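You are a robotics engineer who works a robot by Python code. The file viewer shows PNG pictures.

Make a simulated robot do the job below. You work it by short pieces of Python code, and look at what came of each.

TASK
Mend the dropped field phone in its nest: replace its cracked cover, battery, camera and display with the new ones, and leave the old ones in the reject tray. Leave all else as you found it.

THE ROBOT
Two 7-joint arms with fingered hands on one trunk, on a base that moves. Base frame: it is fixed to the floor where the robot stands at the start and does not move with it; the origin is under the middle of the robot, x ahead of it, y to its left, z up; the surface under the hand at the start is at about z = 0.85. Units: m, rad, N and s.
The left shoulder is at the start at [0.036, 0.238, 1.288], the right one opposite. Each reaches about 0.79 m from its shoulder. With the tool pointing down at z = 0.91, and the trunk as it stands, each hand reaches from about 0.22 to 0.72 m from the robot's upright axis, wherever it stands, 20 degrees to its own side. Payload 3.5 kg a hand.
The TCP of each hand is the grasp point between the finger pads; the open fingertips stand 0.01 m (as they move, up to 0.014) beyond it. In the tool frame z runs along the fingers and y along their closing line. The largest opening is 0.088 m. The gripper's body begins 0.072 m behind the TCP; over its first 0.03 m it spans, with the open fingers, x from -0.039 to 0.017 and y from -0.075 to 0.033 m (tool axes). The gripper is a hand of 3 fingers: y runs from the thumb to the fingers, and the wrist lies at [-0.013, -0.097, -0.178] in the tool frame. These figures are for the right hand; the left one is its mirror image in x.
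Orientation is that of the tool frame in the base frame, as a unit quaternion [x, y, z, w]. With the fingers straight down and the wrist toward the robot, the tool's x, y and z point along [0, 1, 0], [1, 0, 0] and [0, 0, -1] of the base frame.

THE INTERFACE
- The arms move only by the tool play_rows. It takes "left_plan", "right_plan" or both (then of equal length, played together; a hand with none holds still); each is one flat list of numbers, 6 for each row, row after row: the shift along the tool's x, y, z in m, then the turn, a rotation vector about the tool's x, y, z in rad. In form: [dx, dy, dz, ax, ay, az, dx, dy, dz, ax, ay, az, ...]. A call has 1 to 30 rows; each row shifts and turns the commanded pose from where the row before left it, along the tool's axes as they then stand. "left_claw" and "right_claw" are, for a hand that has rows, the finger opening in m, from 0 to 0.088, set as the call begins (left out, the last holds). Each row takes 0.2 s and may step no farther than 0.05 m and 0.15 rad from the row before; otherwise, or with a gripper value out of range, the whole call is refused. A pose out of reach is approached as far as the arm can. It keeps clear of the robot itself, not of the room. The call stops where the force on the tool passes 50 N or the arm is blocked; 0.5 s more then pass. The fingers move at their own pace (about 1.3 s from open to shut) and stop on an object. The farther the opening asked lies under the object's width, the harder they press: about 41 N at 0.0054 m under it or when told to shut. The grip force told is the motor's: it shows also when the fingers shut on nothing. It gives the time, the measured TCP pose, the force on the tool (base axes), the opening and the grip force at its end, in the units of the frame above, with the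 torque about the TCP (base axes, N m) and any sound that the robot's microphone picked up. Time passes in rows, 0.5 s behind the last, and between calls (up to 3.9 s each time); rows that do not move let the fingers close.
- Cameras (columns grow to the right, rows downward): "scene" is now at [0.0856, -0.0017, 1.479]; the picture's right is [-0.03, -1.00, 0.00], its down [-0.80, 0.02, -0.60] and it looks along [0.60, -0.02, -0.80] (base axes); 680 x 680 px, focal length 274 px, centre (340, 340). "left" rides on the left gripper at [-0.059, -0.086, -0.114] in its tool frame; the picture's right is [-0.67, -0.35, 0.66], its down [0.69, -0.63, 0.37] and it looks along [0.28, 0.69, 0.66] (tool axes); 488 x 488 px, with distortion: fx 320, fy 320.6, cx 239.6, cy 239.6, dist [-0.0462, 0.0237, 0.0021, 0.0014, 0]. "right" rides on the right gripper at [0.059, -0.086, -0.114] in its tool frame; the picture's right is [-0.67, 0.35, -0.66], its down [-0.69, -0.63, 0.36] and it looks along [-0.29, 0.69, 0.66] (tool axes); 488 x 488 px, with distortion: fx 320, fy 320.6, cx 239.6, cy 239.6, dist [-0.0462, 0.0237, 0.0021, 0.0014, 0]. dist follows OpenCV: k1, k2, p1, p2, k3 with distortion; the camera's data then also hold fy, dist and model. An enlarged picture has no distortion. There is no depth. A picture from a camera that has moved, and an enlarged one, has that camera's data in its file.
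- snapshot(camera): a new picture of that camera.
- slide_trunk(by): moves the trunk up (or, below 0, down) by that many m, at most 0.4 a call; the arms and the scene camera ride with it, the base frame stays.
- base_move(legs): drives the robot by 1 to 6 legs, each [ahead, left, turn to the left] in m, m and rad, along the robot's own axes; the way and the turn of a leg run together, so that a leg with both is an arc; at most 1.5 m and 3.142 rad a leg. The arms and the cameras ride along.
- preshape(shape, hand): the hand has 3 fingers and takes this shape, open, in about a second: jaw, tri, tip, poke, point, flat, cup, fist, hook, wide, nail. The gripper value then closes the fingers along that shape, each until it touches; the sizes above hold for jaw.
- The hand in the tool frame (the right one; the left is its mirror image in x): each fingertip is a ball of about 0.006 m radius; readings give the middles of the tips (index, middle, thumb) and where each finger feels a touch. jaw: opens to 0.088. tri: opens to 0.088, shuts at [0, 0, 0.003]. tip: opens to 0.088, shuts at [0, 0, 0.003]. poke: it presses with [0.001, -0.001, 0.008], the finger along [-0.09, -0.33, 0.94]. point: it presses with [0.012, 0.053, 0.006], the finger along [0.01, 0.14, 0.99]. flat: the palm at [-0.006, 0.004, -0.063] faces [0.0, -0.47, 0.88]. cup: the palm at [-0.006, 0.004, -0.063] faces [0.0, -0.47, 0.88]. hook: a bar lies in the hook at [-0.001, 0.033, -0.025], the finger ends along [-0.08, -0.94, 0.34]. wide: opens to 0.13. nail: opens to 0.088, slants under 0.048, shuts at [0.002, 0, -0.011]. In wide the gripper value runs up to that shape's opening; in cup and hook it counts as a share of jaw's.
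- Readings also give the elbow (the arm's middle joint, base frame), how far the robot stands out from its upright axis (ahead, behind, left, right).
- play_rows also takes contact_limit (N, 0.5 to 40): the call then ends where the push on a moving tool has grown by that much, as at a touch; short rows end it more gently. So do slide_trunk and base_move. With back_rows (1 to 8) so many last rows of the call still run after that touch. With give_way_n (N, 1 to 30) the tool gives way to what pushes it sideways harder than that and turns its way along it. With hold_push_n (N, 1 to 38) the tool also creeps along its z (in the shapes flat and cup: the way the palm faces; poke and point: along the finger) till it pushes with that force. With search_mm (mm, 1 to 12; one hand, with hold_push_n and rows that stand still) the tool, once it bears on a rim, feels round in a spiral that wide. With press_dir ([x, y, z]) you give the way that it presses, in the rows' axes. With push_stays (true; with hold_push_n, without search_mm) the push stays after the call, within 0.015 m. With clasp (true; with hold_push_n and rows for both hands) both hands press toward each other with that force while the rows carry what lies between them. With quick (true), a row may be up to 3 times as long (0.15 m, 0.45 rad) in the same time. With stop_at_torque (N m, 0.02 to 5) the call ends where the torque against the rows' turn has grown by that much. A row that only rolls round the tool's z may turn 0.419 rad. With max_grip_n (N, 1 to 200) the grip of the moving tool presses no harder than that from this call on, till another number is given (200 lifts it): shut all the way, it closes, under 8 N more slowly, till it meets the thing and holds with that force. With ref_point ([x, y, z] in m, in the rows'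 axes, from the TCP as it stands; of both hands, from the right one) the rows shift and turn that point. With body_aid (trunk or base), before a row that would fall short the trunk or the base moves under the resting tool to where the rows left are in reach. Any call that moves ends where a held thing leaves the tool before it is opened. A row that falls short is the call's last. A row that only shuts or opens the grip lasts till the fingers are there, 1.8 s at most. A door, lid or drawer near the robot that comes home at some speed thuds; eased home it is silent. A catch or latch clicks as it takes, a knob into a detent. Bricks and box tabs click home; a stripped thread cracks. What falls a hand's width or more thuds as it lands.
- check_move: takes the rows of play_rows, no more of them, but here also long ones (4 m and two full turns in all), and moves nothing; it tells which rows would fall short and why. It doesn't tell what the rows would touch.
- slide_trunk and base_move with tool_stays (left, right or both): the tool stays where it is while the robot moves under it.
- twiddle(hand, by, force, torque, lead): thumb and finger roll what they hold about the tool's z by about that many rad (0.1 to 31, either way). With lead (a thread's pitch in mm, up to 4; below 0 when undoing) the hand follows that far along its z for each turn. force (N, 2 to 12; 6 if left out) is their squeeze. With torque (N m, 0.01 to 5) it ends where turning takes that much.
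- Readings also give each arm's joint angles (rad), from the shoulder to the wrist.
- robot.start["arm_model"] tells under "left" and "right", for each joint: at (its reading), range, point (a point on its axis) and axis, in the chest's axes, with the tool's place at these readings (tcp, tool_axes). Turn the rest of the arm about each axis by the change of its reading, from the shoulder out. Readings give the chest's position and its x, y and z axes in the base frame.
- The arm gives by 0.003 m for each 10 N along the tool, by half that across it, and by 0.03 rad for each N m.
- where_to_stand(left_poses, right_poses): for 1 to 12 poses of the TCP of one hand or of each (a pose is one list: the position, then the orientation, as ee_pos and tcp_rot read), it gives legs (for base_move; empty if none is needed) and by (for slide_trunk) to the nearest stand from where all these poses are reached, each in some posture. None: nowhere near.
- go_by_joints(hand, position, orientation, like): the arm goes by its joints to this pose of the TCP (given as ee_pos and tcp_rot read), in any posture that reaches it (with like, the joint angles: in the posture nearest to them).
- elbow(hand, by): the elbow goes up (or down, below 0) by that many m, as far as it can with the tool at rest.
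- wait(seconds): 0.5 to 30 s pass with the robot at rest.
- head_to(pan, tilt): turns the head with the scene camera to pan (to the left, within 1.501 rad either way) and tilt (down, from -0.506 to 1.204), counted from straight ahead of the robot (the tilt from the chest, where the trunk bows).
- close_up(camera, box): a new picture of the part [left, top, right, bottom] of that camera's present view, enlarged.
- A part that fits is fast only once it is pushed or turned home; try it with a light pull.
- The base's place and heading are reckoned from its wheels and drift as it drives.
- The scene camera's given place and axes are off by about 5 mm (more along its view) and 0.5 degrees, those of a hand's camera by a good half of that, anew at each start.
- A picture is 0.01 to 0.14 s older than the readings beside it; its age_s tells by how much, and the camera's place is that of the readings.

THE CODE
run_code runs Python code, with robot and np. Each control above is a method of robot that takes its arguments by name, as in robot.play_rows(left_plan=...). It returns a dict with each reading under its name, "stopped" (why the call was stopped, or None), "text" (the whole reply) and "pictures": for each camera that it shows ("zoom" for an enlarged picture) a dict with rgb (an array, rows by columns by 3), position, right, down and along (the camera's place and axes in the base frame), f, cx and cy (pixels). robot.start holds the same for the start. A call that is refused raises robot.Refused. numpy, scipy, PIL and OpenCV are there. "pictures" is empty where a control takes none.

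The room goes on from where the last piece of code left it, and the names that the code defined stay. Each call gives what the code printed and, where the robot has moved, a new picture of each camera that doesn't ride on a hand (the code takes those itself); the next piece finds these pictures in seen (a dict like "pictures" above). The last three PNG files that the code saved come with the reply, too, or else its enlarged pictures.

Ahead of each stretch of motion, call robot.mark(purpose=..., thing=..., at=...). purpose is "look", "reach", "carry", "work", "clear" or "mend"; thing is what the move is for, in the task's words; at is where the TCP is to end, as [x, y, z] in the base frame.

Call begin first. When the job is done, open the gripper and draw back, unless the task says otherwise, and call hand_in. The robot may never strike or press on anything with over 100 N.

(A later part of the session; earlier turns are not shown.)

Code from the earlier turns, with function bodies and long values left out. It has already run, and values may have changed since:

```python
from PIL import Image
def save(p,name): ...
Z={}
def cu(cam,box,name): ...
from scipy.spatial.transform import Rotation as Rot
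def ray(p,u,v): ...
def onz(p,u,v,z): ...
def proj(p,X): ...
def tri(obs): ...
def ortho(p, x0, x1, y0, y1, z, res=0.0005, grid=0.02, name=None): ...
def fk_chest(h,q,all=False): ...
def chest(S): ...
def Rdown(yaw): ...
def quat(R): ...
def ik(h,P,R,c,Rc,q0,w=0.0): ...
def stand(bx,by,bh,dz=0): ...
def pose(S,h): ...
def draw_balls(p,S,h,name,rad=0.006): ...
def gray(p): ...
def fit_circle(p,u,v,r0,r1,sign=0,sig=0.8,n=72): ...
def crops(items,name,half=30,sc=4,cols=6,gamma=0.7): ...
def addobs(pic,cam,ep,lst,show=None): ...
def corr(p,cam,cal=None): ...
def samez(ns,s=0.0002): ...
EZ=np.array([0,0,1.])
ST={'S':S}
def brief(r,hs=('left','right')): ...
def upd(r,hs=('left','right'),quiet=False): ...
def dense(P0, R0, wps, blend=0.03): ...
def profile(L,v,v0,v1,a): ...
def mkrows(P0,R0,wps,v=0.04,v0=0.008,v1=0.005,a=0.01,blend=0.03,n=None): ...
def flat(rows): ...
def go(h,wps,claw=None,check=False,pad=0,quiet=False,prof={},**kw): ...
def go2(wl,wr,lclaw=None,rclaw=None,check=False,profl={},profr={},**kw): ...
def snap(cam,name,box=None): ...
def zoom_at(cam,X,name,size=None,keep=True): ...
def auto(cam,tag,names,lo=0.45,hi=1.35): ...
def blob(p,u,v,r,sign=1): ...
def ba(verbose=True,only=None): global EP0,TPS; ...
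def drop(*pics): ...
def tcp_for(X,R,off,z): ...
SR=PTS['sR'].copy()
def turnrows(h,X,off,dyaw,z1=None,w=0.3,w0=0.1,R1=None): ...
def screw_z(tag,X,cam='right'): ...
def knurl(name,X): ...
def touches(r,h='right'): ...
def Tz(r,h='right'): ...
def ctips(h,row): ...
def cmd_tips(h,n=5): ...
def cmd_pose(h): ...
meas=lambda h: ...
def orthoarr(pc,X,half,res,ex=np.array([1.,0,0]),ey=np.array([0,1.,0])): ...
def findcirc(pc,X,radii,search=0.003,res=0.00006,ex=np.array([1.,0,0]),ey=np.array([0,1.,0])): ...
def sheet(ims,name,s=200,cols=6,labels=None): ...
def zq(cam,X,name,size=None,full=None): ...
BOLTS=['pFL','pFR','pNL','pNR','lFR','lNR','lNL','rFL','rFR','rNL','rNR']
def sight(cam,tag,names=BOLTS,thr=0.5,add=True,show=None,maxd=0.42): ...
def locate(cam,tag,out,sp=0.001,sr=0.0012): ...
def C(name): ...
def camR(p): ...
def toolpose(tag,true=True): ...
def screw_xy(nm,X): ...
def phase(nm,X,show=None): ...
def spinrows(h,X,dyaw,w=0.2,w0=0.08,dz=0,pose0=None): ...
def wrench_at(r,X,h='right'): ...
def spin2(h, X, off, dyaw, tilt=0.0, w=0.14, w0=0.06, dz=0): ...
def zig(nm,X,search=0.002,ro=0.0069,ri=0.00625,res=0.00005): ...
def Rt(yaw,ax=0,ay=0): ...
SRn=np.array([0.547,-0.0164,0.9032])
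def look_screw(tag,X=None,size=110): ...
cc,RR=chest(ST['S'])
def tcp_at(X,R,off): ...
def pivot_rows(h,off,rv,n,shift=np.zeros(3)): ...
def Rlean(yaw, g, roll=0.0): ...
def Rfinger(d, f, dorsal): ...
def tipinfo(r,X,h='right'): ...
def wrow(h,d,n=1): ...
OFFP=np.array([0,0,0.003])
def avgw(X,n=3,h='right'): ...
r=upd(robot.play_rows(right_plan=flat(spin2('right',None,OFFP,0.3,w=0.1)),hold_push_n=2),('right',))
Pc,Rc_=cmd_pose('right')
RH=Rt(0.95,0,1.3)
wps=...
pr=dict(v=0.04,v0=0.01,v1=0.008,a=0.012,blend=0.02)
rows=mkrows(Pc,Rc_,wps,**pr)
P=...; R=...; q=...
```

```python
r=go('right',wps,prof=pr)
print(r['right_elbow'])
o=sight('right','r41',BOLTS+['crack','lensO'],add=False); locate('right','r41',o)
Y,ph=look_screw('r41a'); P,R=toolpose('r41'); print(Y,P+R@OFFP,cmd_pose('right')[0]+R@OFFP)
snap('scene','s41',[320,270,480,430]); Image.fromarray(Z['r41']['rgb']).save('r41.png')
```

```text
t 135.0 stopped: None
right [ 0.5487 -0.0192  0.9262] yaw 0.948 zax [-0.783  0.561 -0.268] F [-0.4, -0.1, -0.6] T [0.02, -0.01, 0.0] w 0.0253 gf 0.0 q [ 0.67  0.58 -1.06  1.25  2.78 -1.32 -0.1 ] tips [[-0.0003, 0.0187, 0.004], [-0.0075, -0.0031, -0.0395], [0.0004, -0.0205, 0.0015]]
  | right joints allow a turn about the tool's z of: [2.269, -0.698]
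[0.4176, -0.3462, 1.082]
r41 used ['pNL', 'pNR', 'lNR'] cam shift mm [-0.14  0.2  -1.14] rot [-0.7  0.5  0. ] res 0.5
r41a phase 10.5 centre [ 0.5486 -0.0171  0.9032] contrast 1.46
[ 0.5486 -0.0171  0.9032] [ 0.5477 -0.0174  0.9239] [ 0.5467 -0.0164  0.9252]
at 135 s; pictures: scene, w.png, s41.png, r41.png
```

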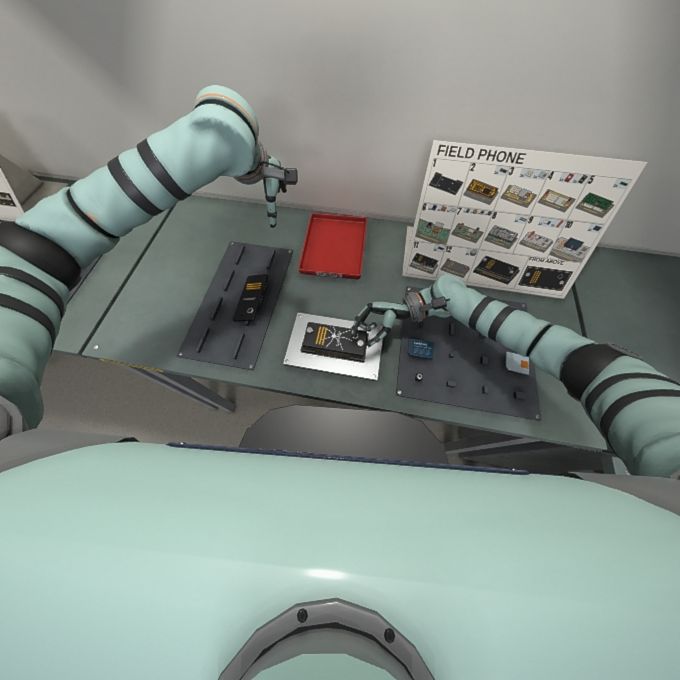

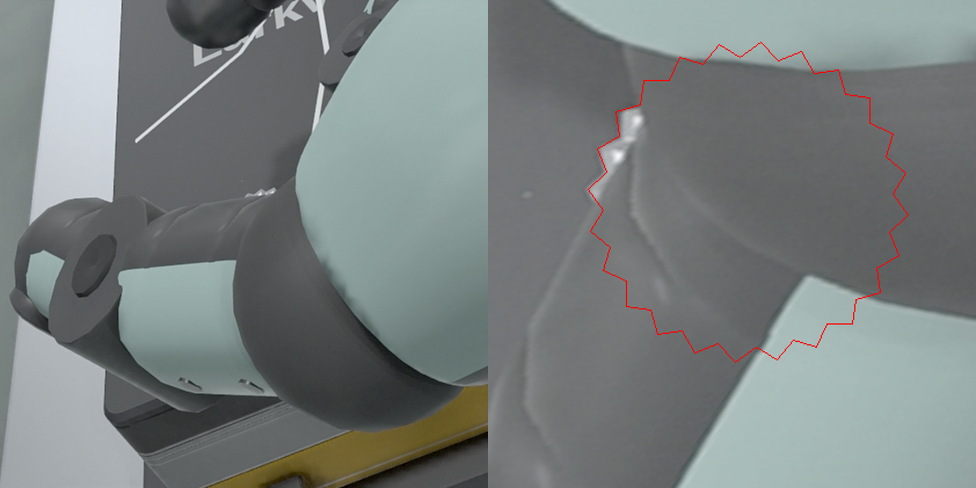

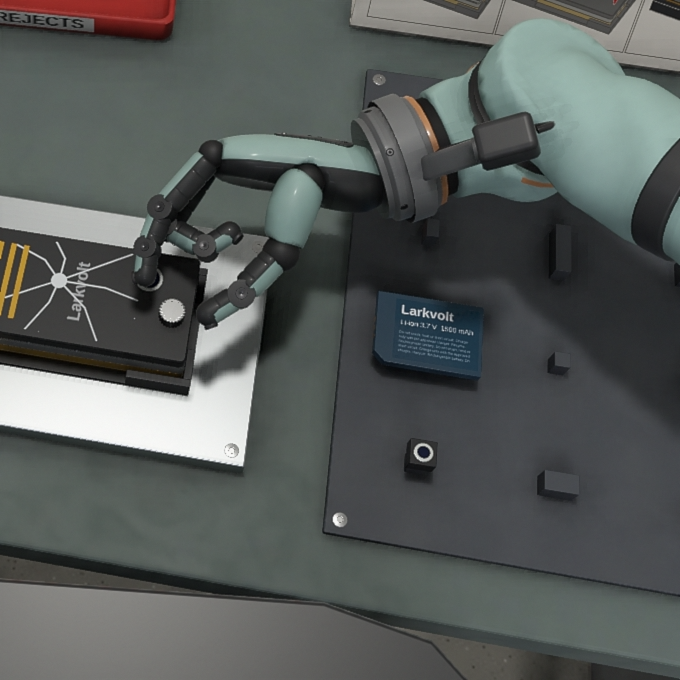

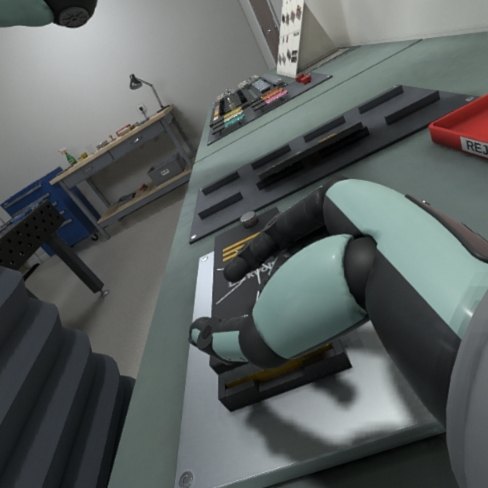

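```python
robot.mark(purpose='work',thing='right thumb screw of the cracked cover',at=[SR[0],SR[1],0.902])
r=go('right',[(tcp_at([0.5468,-0.016,0.906],RH,OFFP),RH),(tcp_at([0.5468,-0.016,0.898],RH,OFFP),RH)],contact_limit=2.5,prof=dict(v=0.004,v0=0.004,v1=0.001,a=0.001))
P,R_=meas('right'); print('tips',P+np.array(r['right_fingertips'])@R_.T)
r=upd(robot.play_rows(right_plan=[0]*36,right_claw=0.0,max_grip_n=25),('right',))
P,R_=meas('right'); print('tips',P+np.array(r['right_fingertips'])@R_.T); wrench_at(r,SRn)
def look2(tag,X=None):
    X=SR if X is None else X
    zq('scene',X,tag+'s',size=30); zq('right',X,tag,size=110); Y,ph,vis=zig(tag,X)
    sheet([(255*(Z[n]['rgb']/255.)**0.6).astype(np.uint8) for n in [tag,tag+'s']]+[vis],'w.png',s=420); return Y,ph
look2('r42')
```

```text
t 137.0 stopped: stopped in row 8 (right hand): the force on the tool changed by as much as was asked; the commanded pose now lies on the row's line, as far along as the tool got
right [ 0.549  -0.0179  0.9026] yaw 0.952 zax [-0.783  0.559 -0.272] F [0.6, -0.7, 0.1] T [-0.02, -0.04, -0.02] w 0.0253 gf 0.2 q [ 0.57  0.48 -0.88  1.16  2.64 -1.46 -0.03] tips [[-0.0003, 0.0187, 0.004], [-0.0083, -0.0027, -0.04], [0.0004, -0.0205, 0.0015]]
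  | right_touch: [-, [-0.0099, 0.0264, -0.025], -]
  | right joints allow a turn about the tool's z of: [2.443, -0.698]
  | stopped in row 8 (right hand): the force on the tool changed by as much as was asked; the commanded pose now lies on the row's line, as far along as the tool got
tips [[ 0.5568 -0.0005  0.9013]
 [ 0.5806 -0.0438  0.9055]
 [ 0.5358 -0.0337  0.9025]]
t 139.7 stopped: None
right [ 0.5469 -0.0184  0.9049] yaw 0.951 zax [-0.785  0.56  -0.265] F [-2.2, -1.7, 8.8] T [-0.04, 0.04, 0.01] w 0.0003 gf 25.3 q [ 0.58  0.48 -0.89  1.16  2.65 -1.46 -0.02] tips [[0.0027, -0.0018, 0.0003], [-0.0067, -0.0025, -0.0476], [0.0008, -0.0079, 0.0021]]
  | left_mean force: [-0.04, 0.11, 0.07]
  | right_mean force: [-1.04, -0.14, 5.53]
  | right joints allow a turn about the tool's z of: [2.443, -0.698]
tips [[ 0.545  -0.0193  0.9074]
 [ 0.5843 -0.0481  0.911 ]
 [ 0.5405 -0.0235  0.9051]]
about point: F [-2.2 -1.7  8.8] T base [-0.055  0.037  0.006] T tool [ 0.023 -0.002  0.062]
r42 phase 9.0 centre [ 0.545  -0.0148  0.9032] contrast 1.43
at 140 s; pictures: scene, w.png
```

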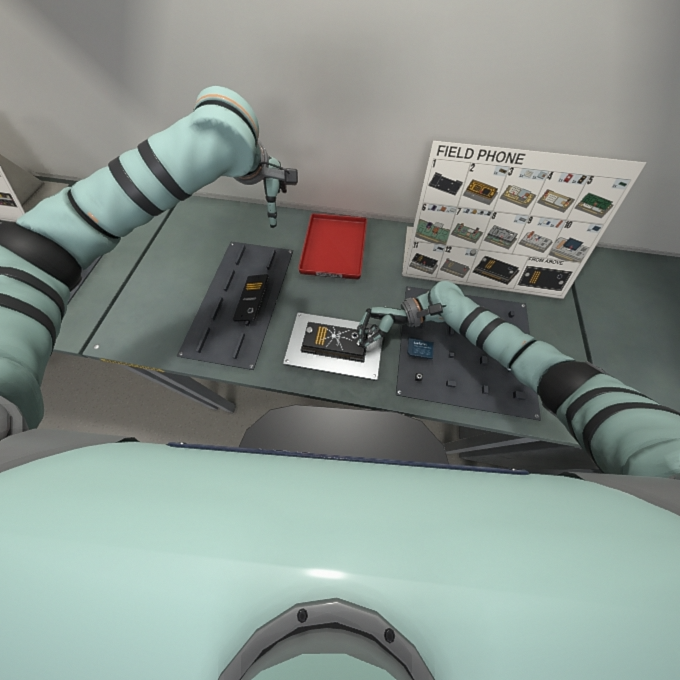

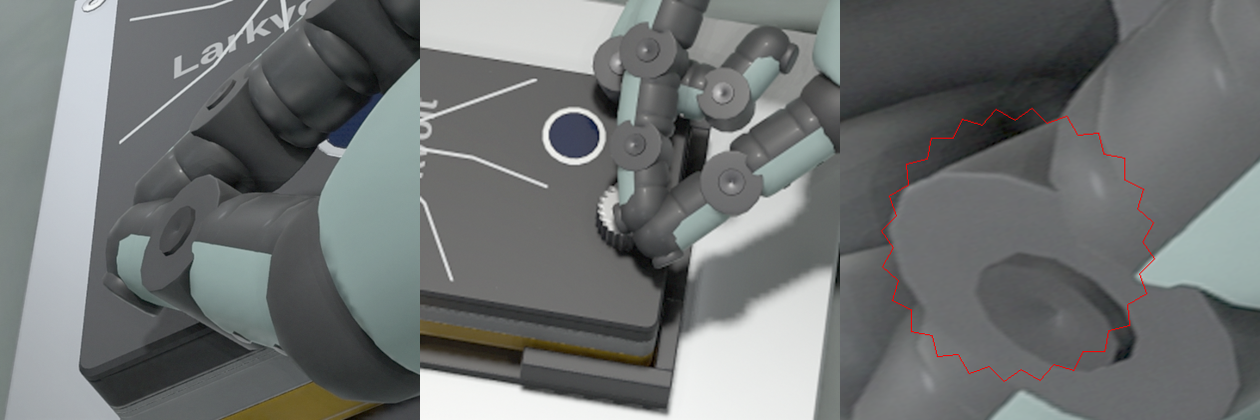

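```python
robot.mark(purpose='mend',thing='right thumb screw of the cracked cover',at=[SR[0],SR[1],0.902])
upd(robot.play_rows(right_plan=wrow('right',0.006*EZ,3),right_claw=0.022,max_grip_n=200),('right',),True)
RH=Rt(0.9,0,1.12)
r=go('right',[(tcp_at([0.5466,-0.0162,0.907],RH,OFFP),RH),(tcp_at([0.5466,-0.0162,0.901],RH,OFFP),RH)],prof=dict(v=0.015,v0=0.01,v1=0.002,a=0.004,blend=0.003))
def dn(h): return [float(x) for x in cmd_pose(h)[1].T@np.array([0,0,-1.])]
r=upd(robot.play_rows(right_plan=[0]*30,hold_push_n=10,press_dir=dn('right')),('right',))
P,R_=meas('right'); print('tips',P+np.array(r['right_fingertips'])@R_.T); look2('r43')
```

```text
t 142.5 stopped: None
right [ 0.5486 -0.0182  0.9018] yaw 0.900 zax [-0.705  0.561 -0.434] F [-0.6, 0.0, 0.0] T [0.04, 0.0, 0.0] w 0.0199 gf 0.2 q [ 0.51  0.53 -0.82  1.36  2.37 -1.3   0.01] tips [[-0.0001, 0.017, 0.0042], [-0.0066, -0.0033, -0.0401], [-0.0004, -0.0167, 0.0038]]
  | right_touch: [[-0.0042, 0.018, 0.0106], -, -]
  | right joints allow a turn about the tool's z of: [2.618, -0.873]
t 144.0 stopped: None
right [ 0.5479 -0.0168  0.902 ] yaw 0.897 zax [-0.703  0.566 -0.431] F [-0.4, 0.4, 11.5] T [0.19, -0.04, 0.04] w 0.022 gf 0.0 q [ 0.51  0.52 -0.82  1.34  2.38 -1.31 -0.  ] tips [[0.0012, 0.0161, 0.0027], [-0.0069, -0.0038, -0.0393], [-0.0004, -0.0178, 0.0036]]
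  | left_mean force: [-0.21, 0.13, -0.1]
  | right_mean force: [-0.06, 0.18, 7.94]
  | right_touch: [[-0.0022, 0.017, 0.0088], -, -]
  | right joints allow a turn about the tool's z of: [2.618, -0.873]
tips [[ 0.5556 -0.0024  0.9021]
 [ 0.5755 -0.0438  0.9127]
 [ 0.5344 -0.0288  0.8999]]
r43 phase 5.25 centre [ 0.5479 -0.0158  0.9032] contrast 4.02
at 144 s; pictures: scene, w.png
```

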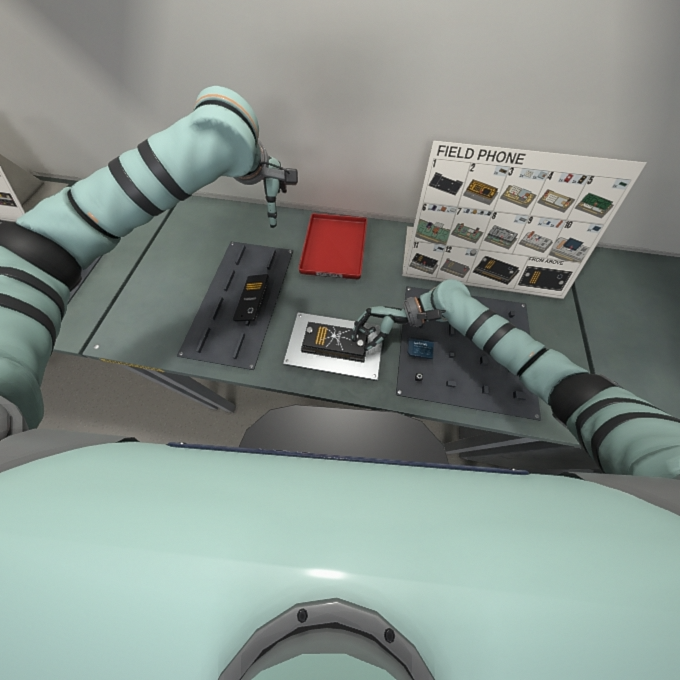

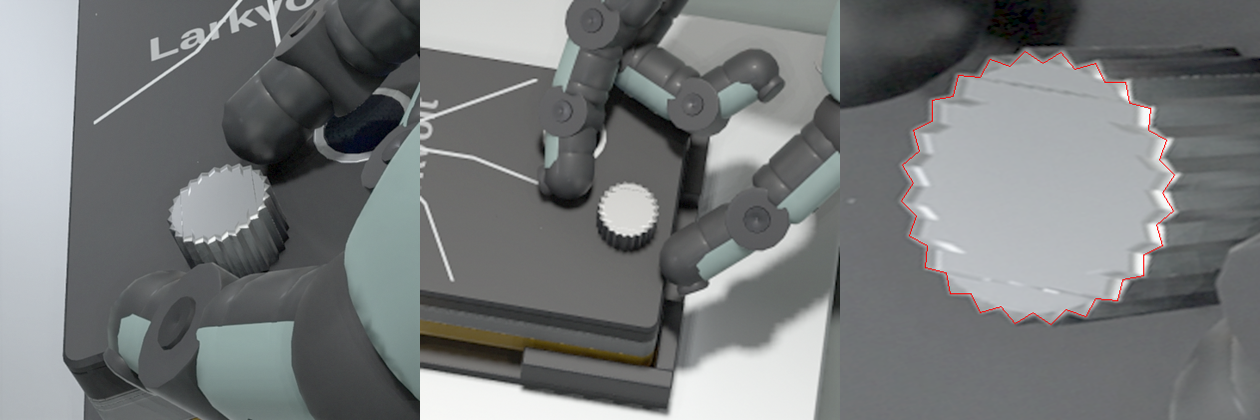

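```python
robot.mark(purpose='work',thing='right thumb screw of the cracked cover',at=[SR[0],SR[1],0.902])
r=go('right',[(tcp_at([0.5466,-0.0162,0.9045],RH,OFFP),RH)],prof=dict(v=0.003,v0=0.003,v1=0.002,a=0.002),quiet=True)
r=upd(robot.play_rows(right_plan=[0]*6,right_claw=0.013),('right',))
r=upd(robot.play_rows(right_plan=[0]*30,hold_push_n=12,press_dir=dn('right')),('right',))
r=upd(robot.play_rows(right_plan=[0]*36,right_claw=0.0,max_grip_n=25,hold_push_n=12,press_dir=dn('right')),('right',))
P,R_=meas('right'); print('tips',P+np.array(r['right_fingertips'])@R_.T); wrench_at(r,SRn); look2('r44')
```

```text
t 146.2 stopped: None
right [ 0.5465 -0.0146  0.9061] yaw 0.900 zax [-0.705  0.561 -0.434] F [-2.8, 2.3, 6.7] T [0.03, 0.01, 0.01] w 0.0096 gf 9.4 q [ 0.51  0.53 -0.82  1.37  2.37 -1.29  0.02] tips [[0.002, 0.0026, 0.0004], [-0.0069, -0.0031, -0.0442], [0.0039, -0.004, -0.0001]]
  | left_mean force: [-0.08, 0.18, -0.05]
  | right_mean force: [-1.03, 1.51, 2.51]
  | right joints allow a turn about the tool's z of: [2.618, -0.873]
t 147.7 stopped: None
right [ 0.5473 -0.0168  0.9065] yaw 0.899 zax [-0.704  0.562 -0.434] F [-3.8, 1.9, 11.9] T [0.0, 0.02, 0.01] w 0.0123 gf 1.3 q [ 0.52  0.53 -0.82  1.36  2.38 -1.3   0.02] tips [[0.0012, 0.0044, 0.0005], [-0.0069, -0.0031, -0.0442], [0.0026, -0.0078, 0.0008]]
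  | left_mean force: [0.32, 0.1, 0.01]
  | right_mean force: [-3.49, 1.47, 11.1]
  | right_touch: [[-0.0017, 0.0047, 0.0032], -, [-0.0016, -0.0077, 0.0024]]
  | right joints allow a turn about the tool's z of: [2.618, -0.873]
t 149.4 stopped: None
right [ 0.5483 -0.0151  0.9066] yaw 0.896 zax [-0.703  0.565 -0.433] F [-1.9, 3.8, 10.7] T [0.07, -0.05, -0.02] w 0.0091 gf 24.8 q [ 0.51  0.53 -0.82  1.36  2.37 -1.3   0.02] tips [[0.0015, 0.0014, 0.0003], [-0.0069, -0.0017, -0.0493], [0.0045, -0.0054, -0.0003]]
  | left_mean force: [-0.01, 0.2, -0.06]
  | right_mean force: [-2.41, 3.67, 11.18]
  | right_touch: [[0.0001, 0.0008, 0.0034], -, [0.0006, -0.0039, 0.0025]]
  | right joints allow a turn about the tool's z of: [2.618, -0.873]
tips [[ 0.5485 -0.0134  0.9078]
 [ 0.5842 -0.0461  0.9217]
 [ 0.5436 -0.0183  0.9108]]
about point: F [-1.9  3.8 10.7] T base [ 0.071 -0.07  -0.013] T tool [-0.054 -0.011 -0.084]
r44 phase 12.0 centre [ 0.5453 -0.018   0.9032] contrast 1.27
at 149 s; pictures: scene, w.png
```

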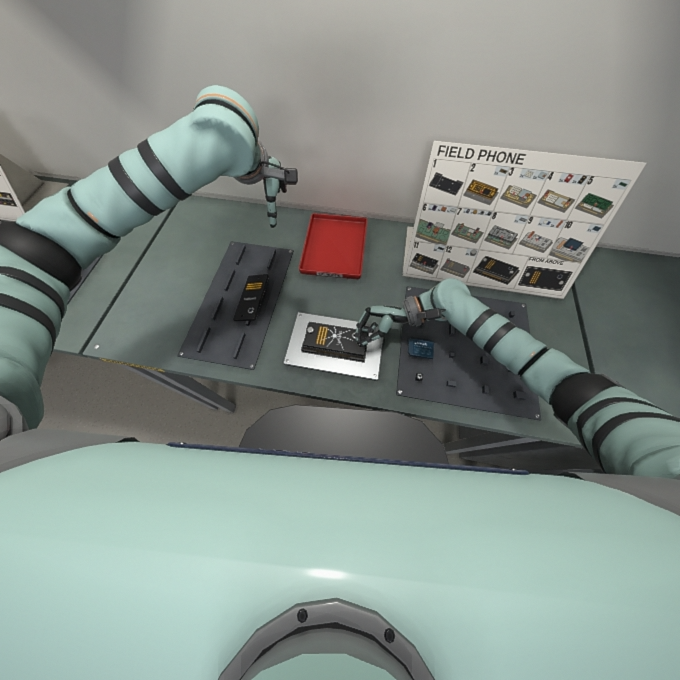

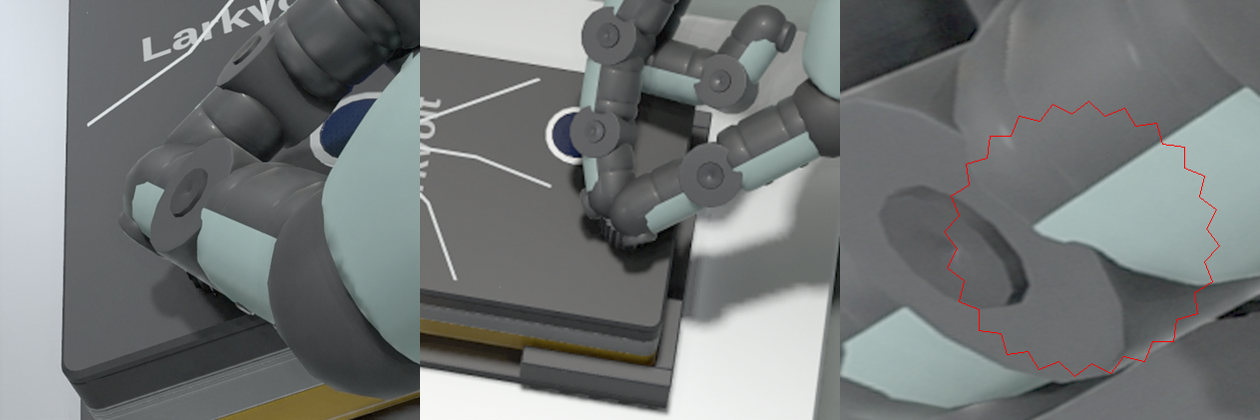

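```python
robot.mark(purpose='mend',thing='right thumb screw of the cracked cover',at=[SR[0],SR[1],0.902])
upd(robot.play_rows(right_plan=wrow('right',0.008*EZ,3),right_claw=0.022,max_grip_n=200),('right',),True)
RH=Rt(0.5,0,1.12)
r=go('right',[(tcp_at([0.5466,-0.0162,0.908],RH,OFFP),RH),(tcp_at([0.5466,-0.0162,0.902],RH,OFFP),RH)],prof=dict(v=0.03,v0=0.015,v1=0.002,a=0.006,blend=0.003),quiet=True)
r=upd(robot.play_rows(right_plan=[0]*30,hold_push_n=14,press_dir=dn('right')),('right',))
P,R_=meas('right'); print('tips',P+np.array(r['right_fingertips'])@R_.T); wrench_at(r,SRn); look2('r45')
```

```text
t 153.9 stopped: None
right [ 0.5458 -0.0182  0.9005] yaw 0.497 zax [-0.429  0.794 -0.43 ] F [0.4, 0.4, 7.6] T [0.1, 0.04, 0.02] w 0.0226 gf 24.4 q [ 0.27  0.61 -0.75  1.65  2.04 -0.82  0.11] tips [[0.0023, 0.0119, 0.0013], [-0.0066, -0.0033, -0.041], [0.0028, -0.0107, 0.0008]]
  | left_mean force: [0.12, 0.09, 0.08]
  | right_mean force: [1.81, -0.65, 10.61]
  | right_touch: [[0.0001, 0.0088, 0.004], [-0.0104, 0.0263, -0.0251], [-0.0002, -0.0095, 0.0052]]
  | right joints allow a turn about the tool's z of: [2.618, -1.571]
tips [[ 0.5552 -0.0106  0.902 ]
 [ 0.5619 -0.0548  0.9122]
 [ 0.5355 -0.0216  0.9027]]
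about point: F [0.4 0.4 7.6] T base [0.087 0.048 0.02 ] T tool [ 0.018  0.1   -0.008]
r45 phase 5.25 centre [ 0.5467 -0.0174  0.9032] contrast 4.02
at 154 s; pictures: scene, w.png
```

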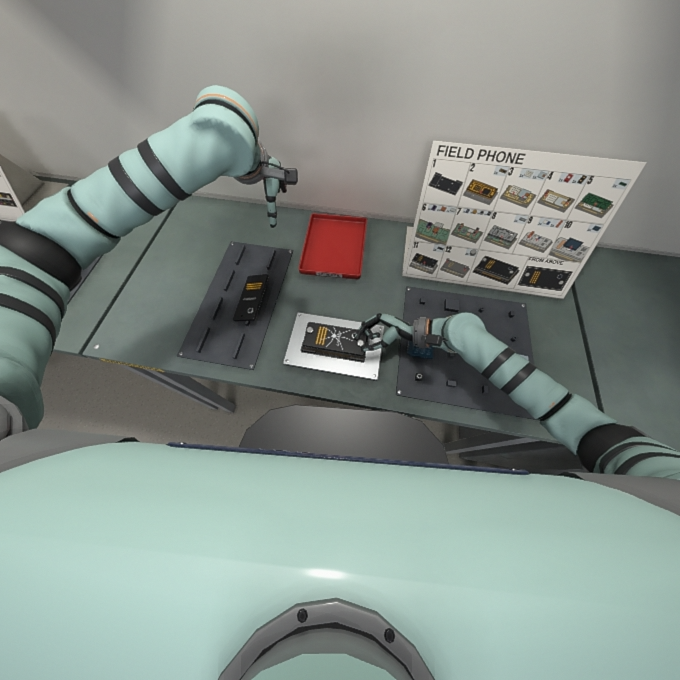

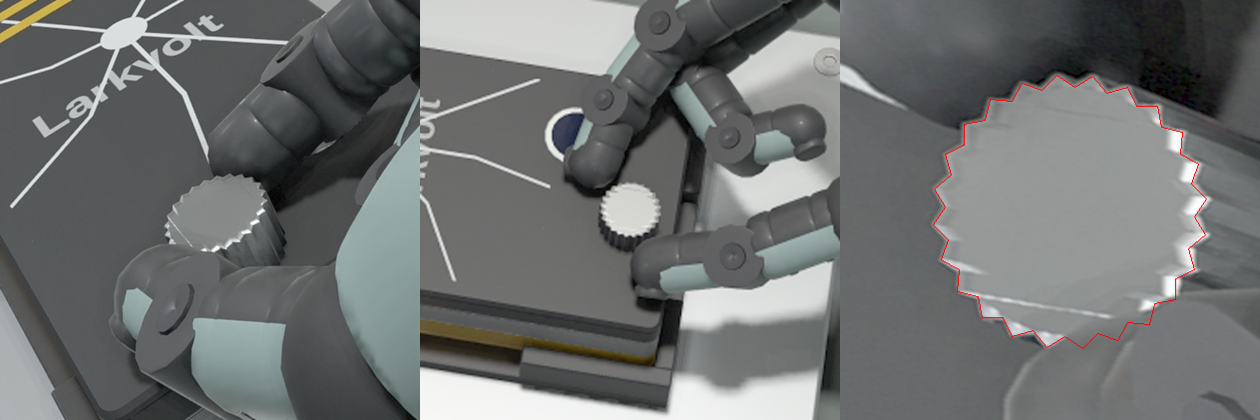

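```python
robot.mark(purpose='work',thing='right thumb screw of the cracked cover',at=[SR[0],SR[1],0.902])
r=upd(robot.play_rows(right_plan=[0]*42,right_claw=0.0,max_grip_n=25,hold_push_n=14,press_dir=dn('right')),('right',))
P,R_=meas('right'); print('tips',P+np.array(r['right_fingertips'])@R_.T); wrench_at(r,SRn); look2('r46')
```

```text
t 155.6 stopped: None
right [ 0.5457 -0.0174  0.9002] yaw 0.499 zax [-0.431  0.794 -0.429] F [-1.3, 1.1, 14.9] T [0.12, -0.03, 0.0] w 0.0183 gf 24.8 q [ 0.27  0.61 -0.75  1.64  2.05 -0.82  0.1 ] tips [[0.0018, 0.0095, 0.0018], [-0.0071, -0.0022, -0.0494], [0.0027, -0.0086, 0.0005]]
  | left_mean force: [-0.11, -0.22, -0.11]
  | right_mean force: [-0.85, 1.26, 14.32]
  | right_touch: [[0.001, 0.0084, 0.0031], -, [0.0023, -0.0066, 0.0007]]
  | right joints allow a turn about the tool's z of: [2.618, -1.571]
tips [[ 0.5529 -0.0108  0.9011]
 [ 0.5665 -0.0603  0.9149]
 [ 0.5374 -0.0201  0.9024]]
about point: F [-1.3  1.1 14.9] T base [ 0.108 -0.007 -0.003] T tool [-0.027  0.092 -0.051]
r46 phase 5.25 centre [ 0.5468 -0.0171  0.9032] contrast 3.05
at 156 s; pictures: scene, w.png
```

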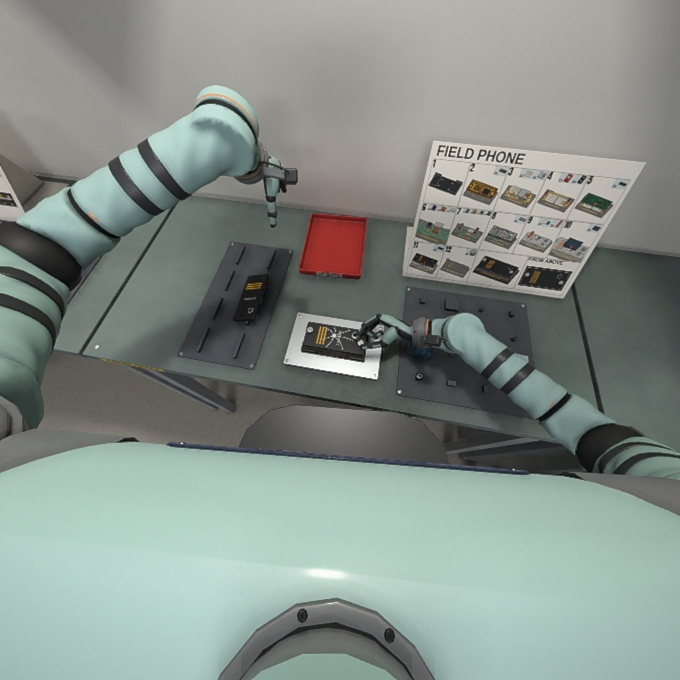

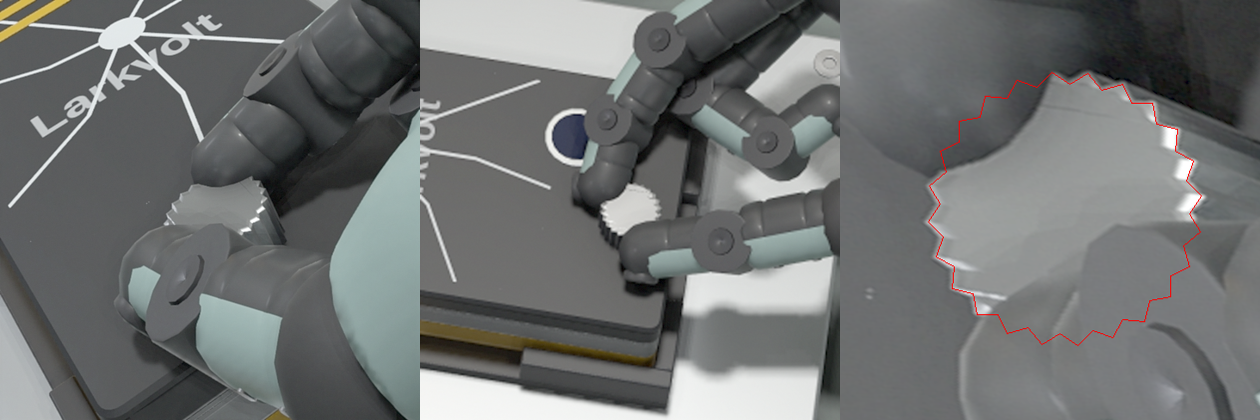

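```python
OFFS=np.array([0.002,0.0003,0.0015])
r=upd(robot.play_rows(right_plan=flat(spin2('right',None,OFFS,0.35,w=0.06,w0=0.05)),hold_push_n=14,press_dir=dn('right')),('right',))
P,R_=meas('right'); print('tips',P+np.array(r['right_fingertips'])@R_.T); wrench_at(r,SRn); look2('r47')
```

```text
t 157.3 stopped: None
right [ 0.5475 -0.0169  0.8992] yaw 0.844 zax [-0.67   0.603 -0.433] F [0.3, 1.9, 16.4] T [0.2, -0.06, -0.05] w 0.0167 gf 24.8 q [ 0.47  0.53 -0.8   1.38  2.34 -1.24  0.  ] tips [[0.0011, 0.0084, 0.0007], [-0.0071, -0.0022, -0.0494], [0.0033, -0.0107, 0.001]]
  | right_touch: [[-0.001, 0.0071, 0.0041], -, [0.0031, -0.0065, 0.0009]]
  | right joints allow a turn about the tool's z of: [2.618, -1.047]
tips [[ 0.5523 -0.0099  0.9   ]
 [ 0.5815 -0.0503  0.9141]
 [ 0.5386 -0.0234  0.9016]]
about point: F [ 0.3  1.9 16.4] T base [ 0.199 -0.069 -0.049] T tool [-0.129  0.08  -0.154]
r47 phase 5.25 centre [ 0.5478 -0.0177  0.9032] contrast 3.14
at 157 s; pictures: scene, w.png
```

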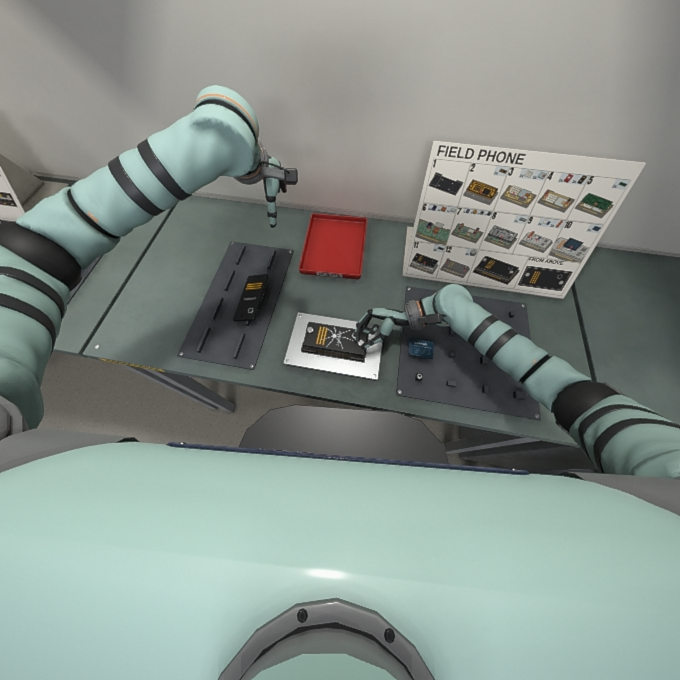

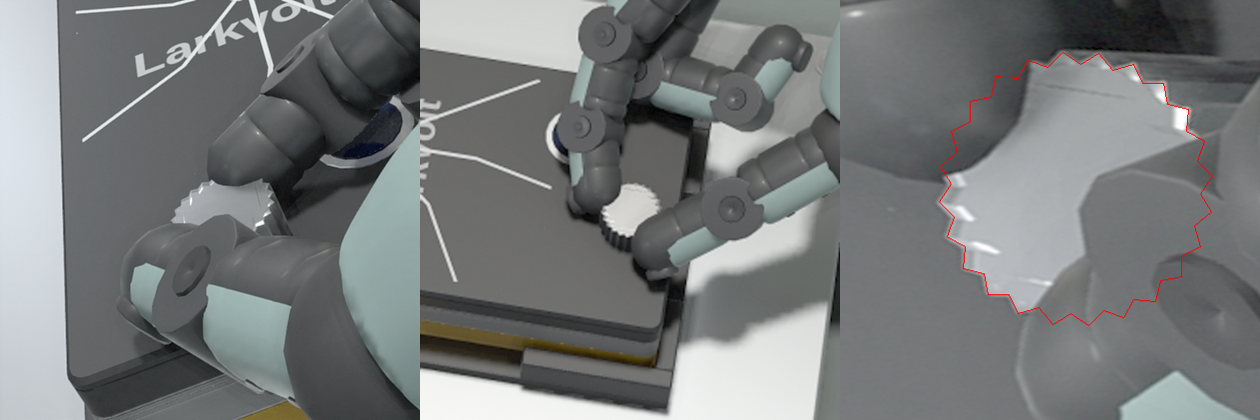

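```python
r=upd(robot.play_rows(right_plan=[0]*30,right_claw=0.0,max_grip_n=200,hold_push_n=16,press_dir=dn('right')),('right',))
P,R_=meas('right'); print('tips',P+np.array(r['right_fingertips'])@R_.T); wrench_at(r,SRn)
if np.linalg.norm(np.subtract(r['right_fingertips'][0],r['right_fingertips'][2]))>0.0155:
    r=upd(robot.play_rows(right_plan=flat(spin2('right',None,OFFS,0.36,w=0.09,w0=0.07)),hold_push_n=16,press_dir=dn('right')),('right',))
    P,R_=meas('right'); print('tips',P+np.array(r['right_fingertips'])@R_.T); wrench_at(r,SRn); avgw(SRn,2)
look2('r48')
```

```text
t 158.5 stopped: None
right [ 0.5477 -0.0178  0.8997] yaw 0.847 zax [-0.672  0.601 -0.434] F [-1.6, 1.6, 17.3] T [0.18, -0.08, -0.05] w 0.0149 gf 40.8 q [ 0.48  0.53 -0.8   1.38  2.34 -1.25  0.  ] tips [[0.0017, 0.0082, 0.0012], [-0.0071, -0.0022, -0.0494], [0.0047, -0.01, 0.0022]]
  | left_mean force: [-0.22, 0.01, 0.09]
  | right_mean force: [-0.21, 0.94, 14.88]
  | right_touch: [[0.0012, 0.0081, 0.0033], -, [0.0033, -0.0068, 0.0012]]
  | right joints allow a turn about the tool's z of: [2.618, -1.047]
tips [[ 0.5518 -0.0105  0.9008]
 [ 0.5818 -0.0511  0.9147]
 [ 0.538  -0.0227  0.9029]]
about point: F [-1.6  1.6 17.3] T base [ 0.161 -0.087 -0.051] T tool [-0.124  0.041 -0.138]
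t 159.8 stopped: None
right [ 0.548  -0.0156  0.8991] yaw 1.201 zax [-0.837  0.332 -0.436] F [0.9, 0.5, 17.6] T [0.19, -0.03, -0.15] w 0.0146 gf 41.2 q [ 0.69  0.4  -0.89  1.05  2.57 -1.68 -0.04] tips [[0.0019, 0.0078, -0.0002], [-0.0071, -0.0022, -0.0494], [0.0047, -0.0105, 0.0008]]
  | right_touch: [[0.0011, 0.006, 0.0023], -, [0.0034, -0.0083, 0.0007]]
  | right joints allow a turn about the tool's z of: [2.618, -0.524]
tips [[ 0.5502 -0.0081  0.901 ]
 [ 0.5915 -0.0351  0.9142]
 [ 0.5416 -0.0244  0.9028]]
about point: F [ 0.9  0.5 17.6] T base [ 0.206 -0.051 -0.15 ] T tool [-0.227  0.024 -0.124]
Tz [-0.17  -0.139] mean -0.155 F tool [15.8  1.1 -7.8] tips [[0.0019, 0.0078, -0.0002], [-0.0071, -0.0022, -0.0494], [0.0047, -0.0105, 0.0008]] touch [[0.001, 0.0057, 0.0025], None, [0.0039, -0.0081, 0.0008]] gf 41.2
r48 phase 1.5 centre [ 0.5462 -0.0172  0.9032] contrast 2.37
at 161 s; pictures: scene, w.png
```

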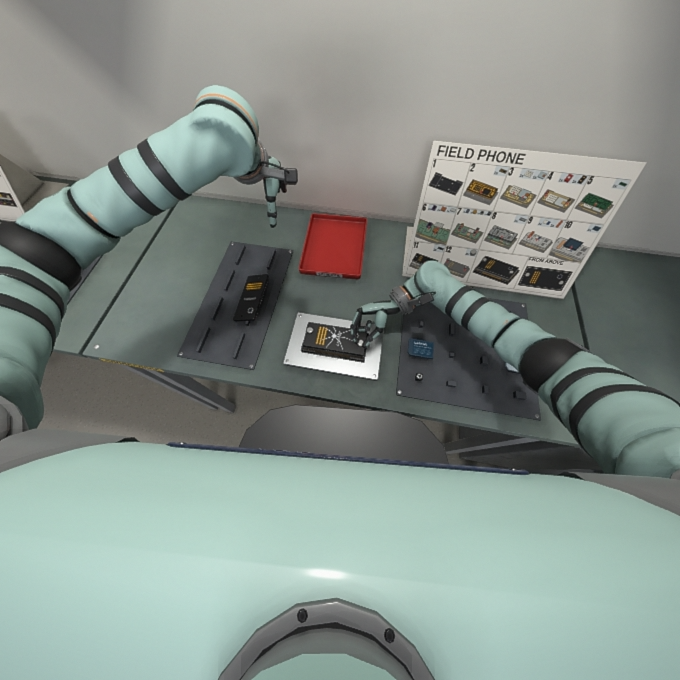

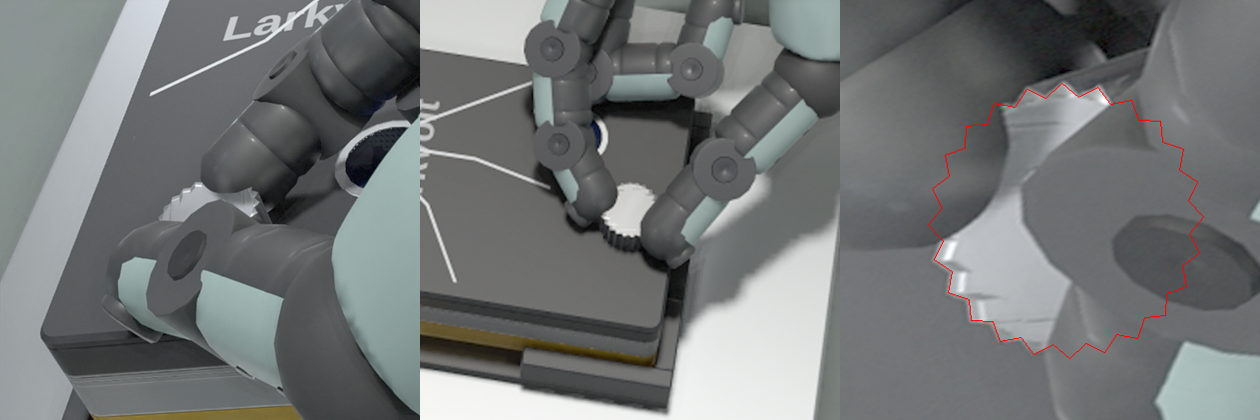

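```python
rows=spin2('right',None,OFFS,0.45,w=0.1,w0=0.07); print(robot.check_move(right_plan=flat(rows))['text'])
P,R=cmd_pose('right'); Q=Rot.from_euler('z',0.45).as_matrix(); print('wrist',SR+Q@(P+R@[-0.013,-0.097,-0.178]-SR))
```

```text
every row is in reach
right fingertips at the last pose, as now bent (base frame): [[0.547, -0.009, 0.896], [0.595, -0.015, 0.91], [0.546, -0.028, 0.899]]
wrist [ 0.7222 -0.099   0.9606]
at 161 s; pictures: scene
```

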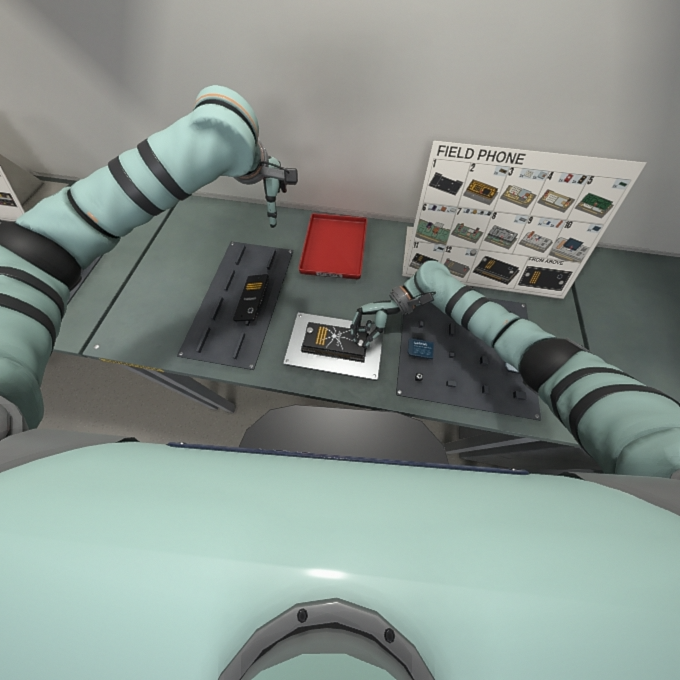

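```python
r=upd(robot.play_rows(right_plan=flat(spin2('right',None,OFFS,0.43,w=0.1,w0=0.07)),hold_push_n=14,press_dir=dn('right')),('right',))
P,R_=meas('right'); print('tips',P+np.array(r['right_fingertips'])@R_.T); wrench_at(r,SRn); avgw(SRn,1); look2('r49')
```

```text
t 162.3 stopped: None
right [ 0.5489 -0.0148  0.8986] yaw 1.636 zax [-0.9   -0.056 -0.432] F [-1.7, -2.8, 20.3] T [0.17, 0.06, -0.03] w 0.0146 gf 40.7 q [ 0.99  0.06 -0.99  0.36  2.84 -2.33 -0.09] tips [[0.0019, 0.0078, -0.0002], [-0.0071, -0.0022, -0.0494], [0.0052, -0.0113, 0.0014]]
  | right_touch: [[0.0011, 0.0053, 0.0025], [-0.0118, 0.022, -0.0246], [0.0037, -0.008, 0.0016]]
  | right joints allow a turn about the tool's z of: [2.618, 0.0]
tips [[ 0.5478 -0.0071  0.9005]
 [ 0.5966 -0.014   0.9135]
 [ 0.5461 -0.0263  0.9026]]
about point: F [-1.7 -2.8 20.3] T base [ 0.19   0.029 -0.033] T tool [-0.112  0.016 -0.158]
Tz [-0.042] mean -0.042 F tool [17.3 -1.6 -7.2] tips [[0.0019, 0.0078, -0.0002], [-0.0071, -0.0022, -0.0494], [0.0041, -0.0116, 0.0007]] touch [[0.001, 0.0058, 0.0024], [-0.0117, 0.0207, -0.0245], [0.0042, -0.0087, 0.0009]] gf 41.4
r49 phase 14.25 centre [ 0.5472 -0.017   0.9032] contrast 2.11
at 163 s; pictures: scene, w.png
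```

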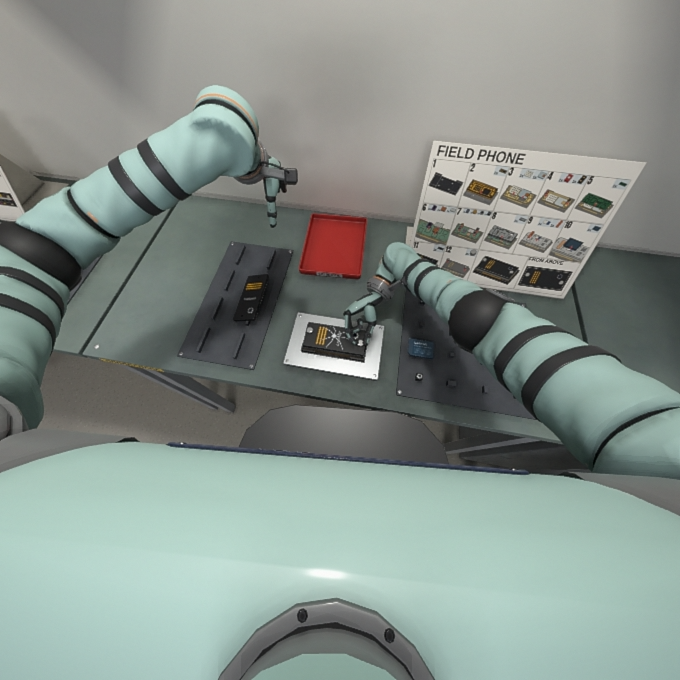

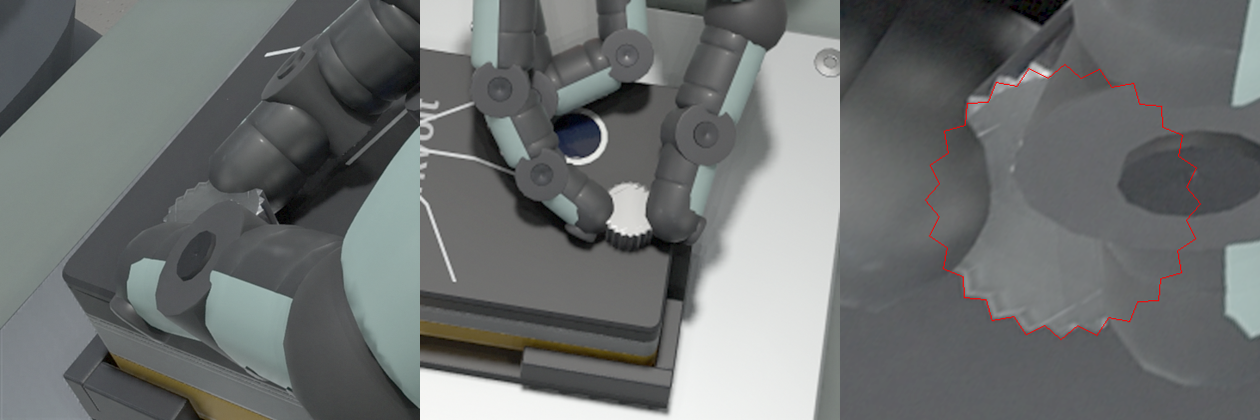

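```python
robot.mark(purpose='reach',thing='right thumb screw of the cracked cover',at=[SR[0],SR[1],0.906])
upd(robot.play_rows(right_plan=wrow('right',0.004*EZ,2)+wrow('right',0.006*EZ,2),right_claw=0.026),('right',),True)
R=Rt(0.4,-0.03); Pc,Rc_=cmd_pose('right')
wps=[(tcp_at([SRn[0],SRn[1],0.917],Rt(1.45,0,1.05),OFFP),Rt(1.45,0,1.05)),(tcp_at([SRn[0],SRn[1],0.918],Rt(0.7,0,0.45),OFFP),Rt(0.7,0,0.45)),(tcp_at([SRn[0],SRn[1],0.912],R,OFFP),R)]
r=go('right',wps,prof=dict(v=0.045,v0=0.012,v1=0.01,a=0.012,blend=0.02))
o=sight('right','r50',BOLTS,add=False); locate('right','r50',o)
Y,ph=look_screw('r50a'); P,R=toolpose('r50'); print(Y,P+R@OFFP,cmd_pose('right')[0]+R@OFFP)
```

```text
t 168.0 stopped: None
right [ 0.5468 -0.0174  0.9142] yaw 0.396 zax [ 0.024  0.015 -1.   ] F [0.5, -0.7, -0.9] T [0.0, 0.0, 0.03] w 0.0264 gf 0.1 q [ 0.24  0.34 -0.84  2.15  0.56 -1.72  1.1 ] tips [[0.0, 0.019, 0.0031], [-0.0063, -0.003, -0.0388], [-0.0007, -0.02, 0.0032]]
  | right joints allow a turn about the tool's z of: [0.873, -5.236]
r50 used ['pNR', 'rFL'] cam shift mm [ 0.54  0.41 -0.11] rot [0.  0.1 0.1] res 0.1
r50a phase 0.0 centre [ 0.5473 -0.0166  0.9032] contrast 5.11
[ 0.5473 -0.0166  0.9032] [ 0.5476 -0.0163  0.9121] [ 0.5472 -0.0164  0.912 ]
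at 168 s; pictures: scene, w.png
```

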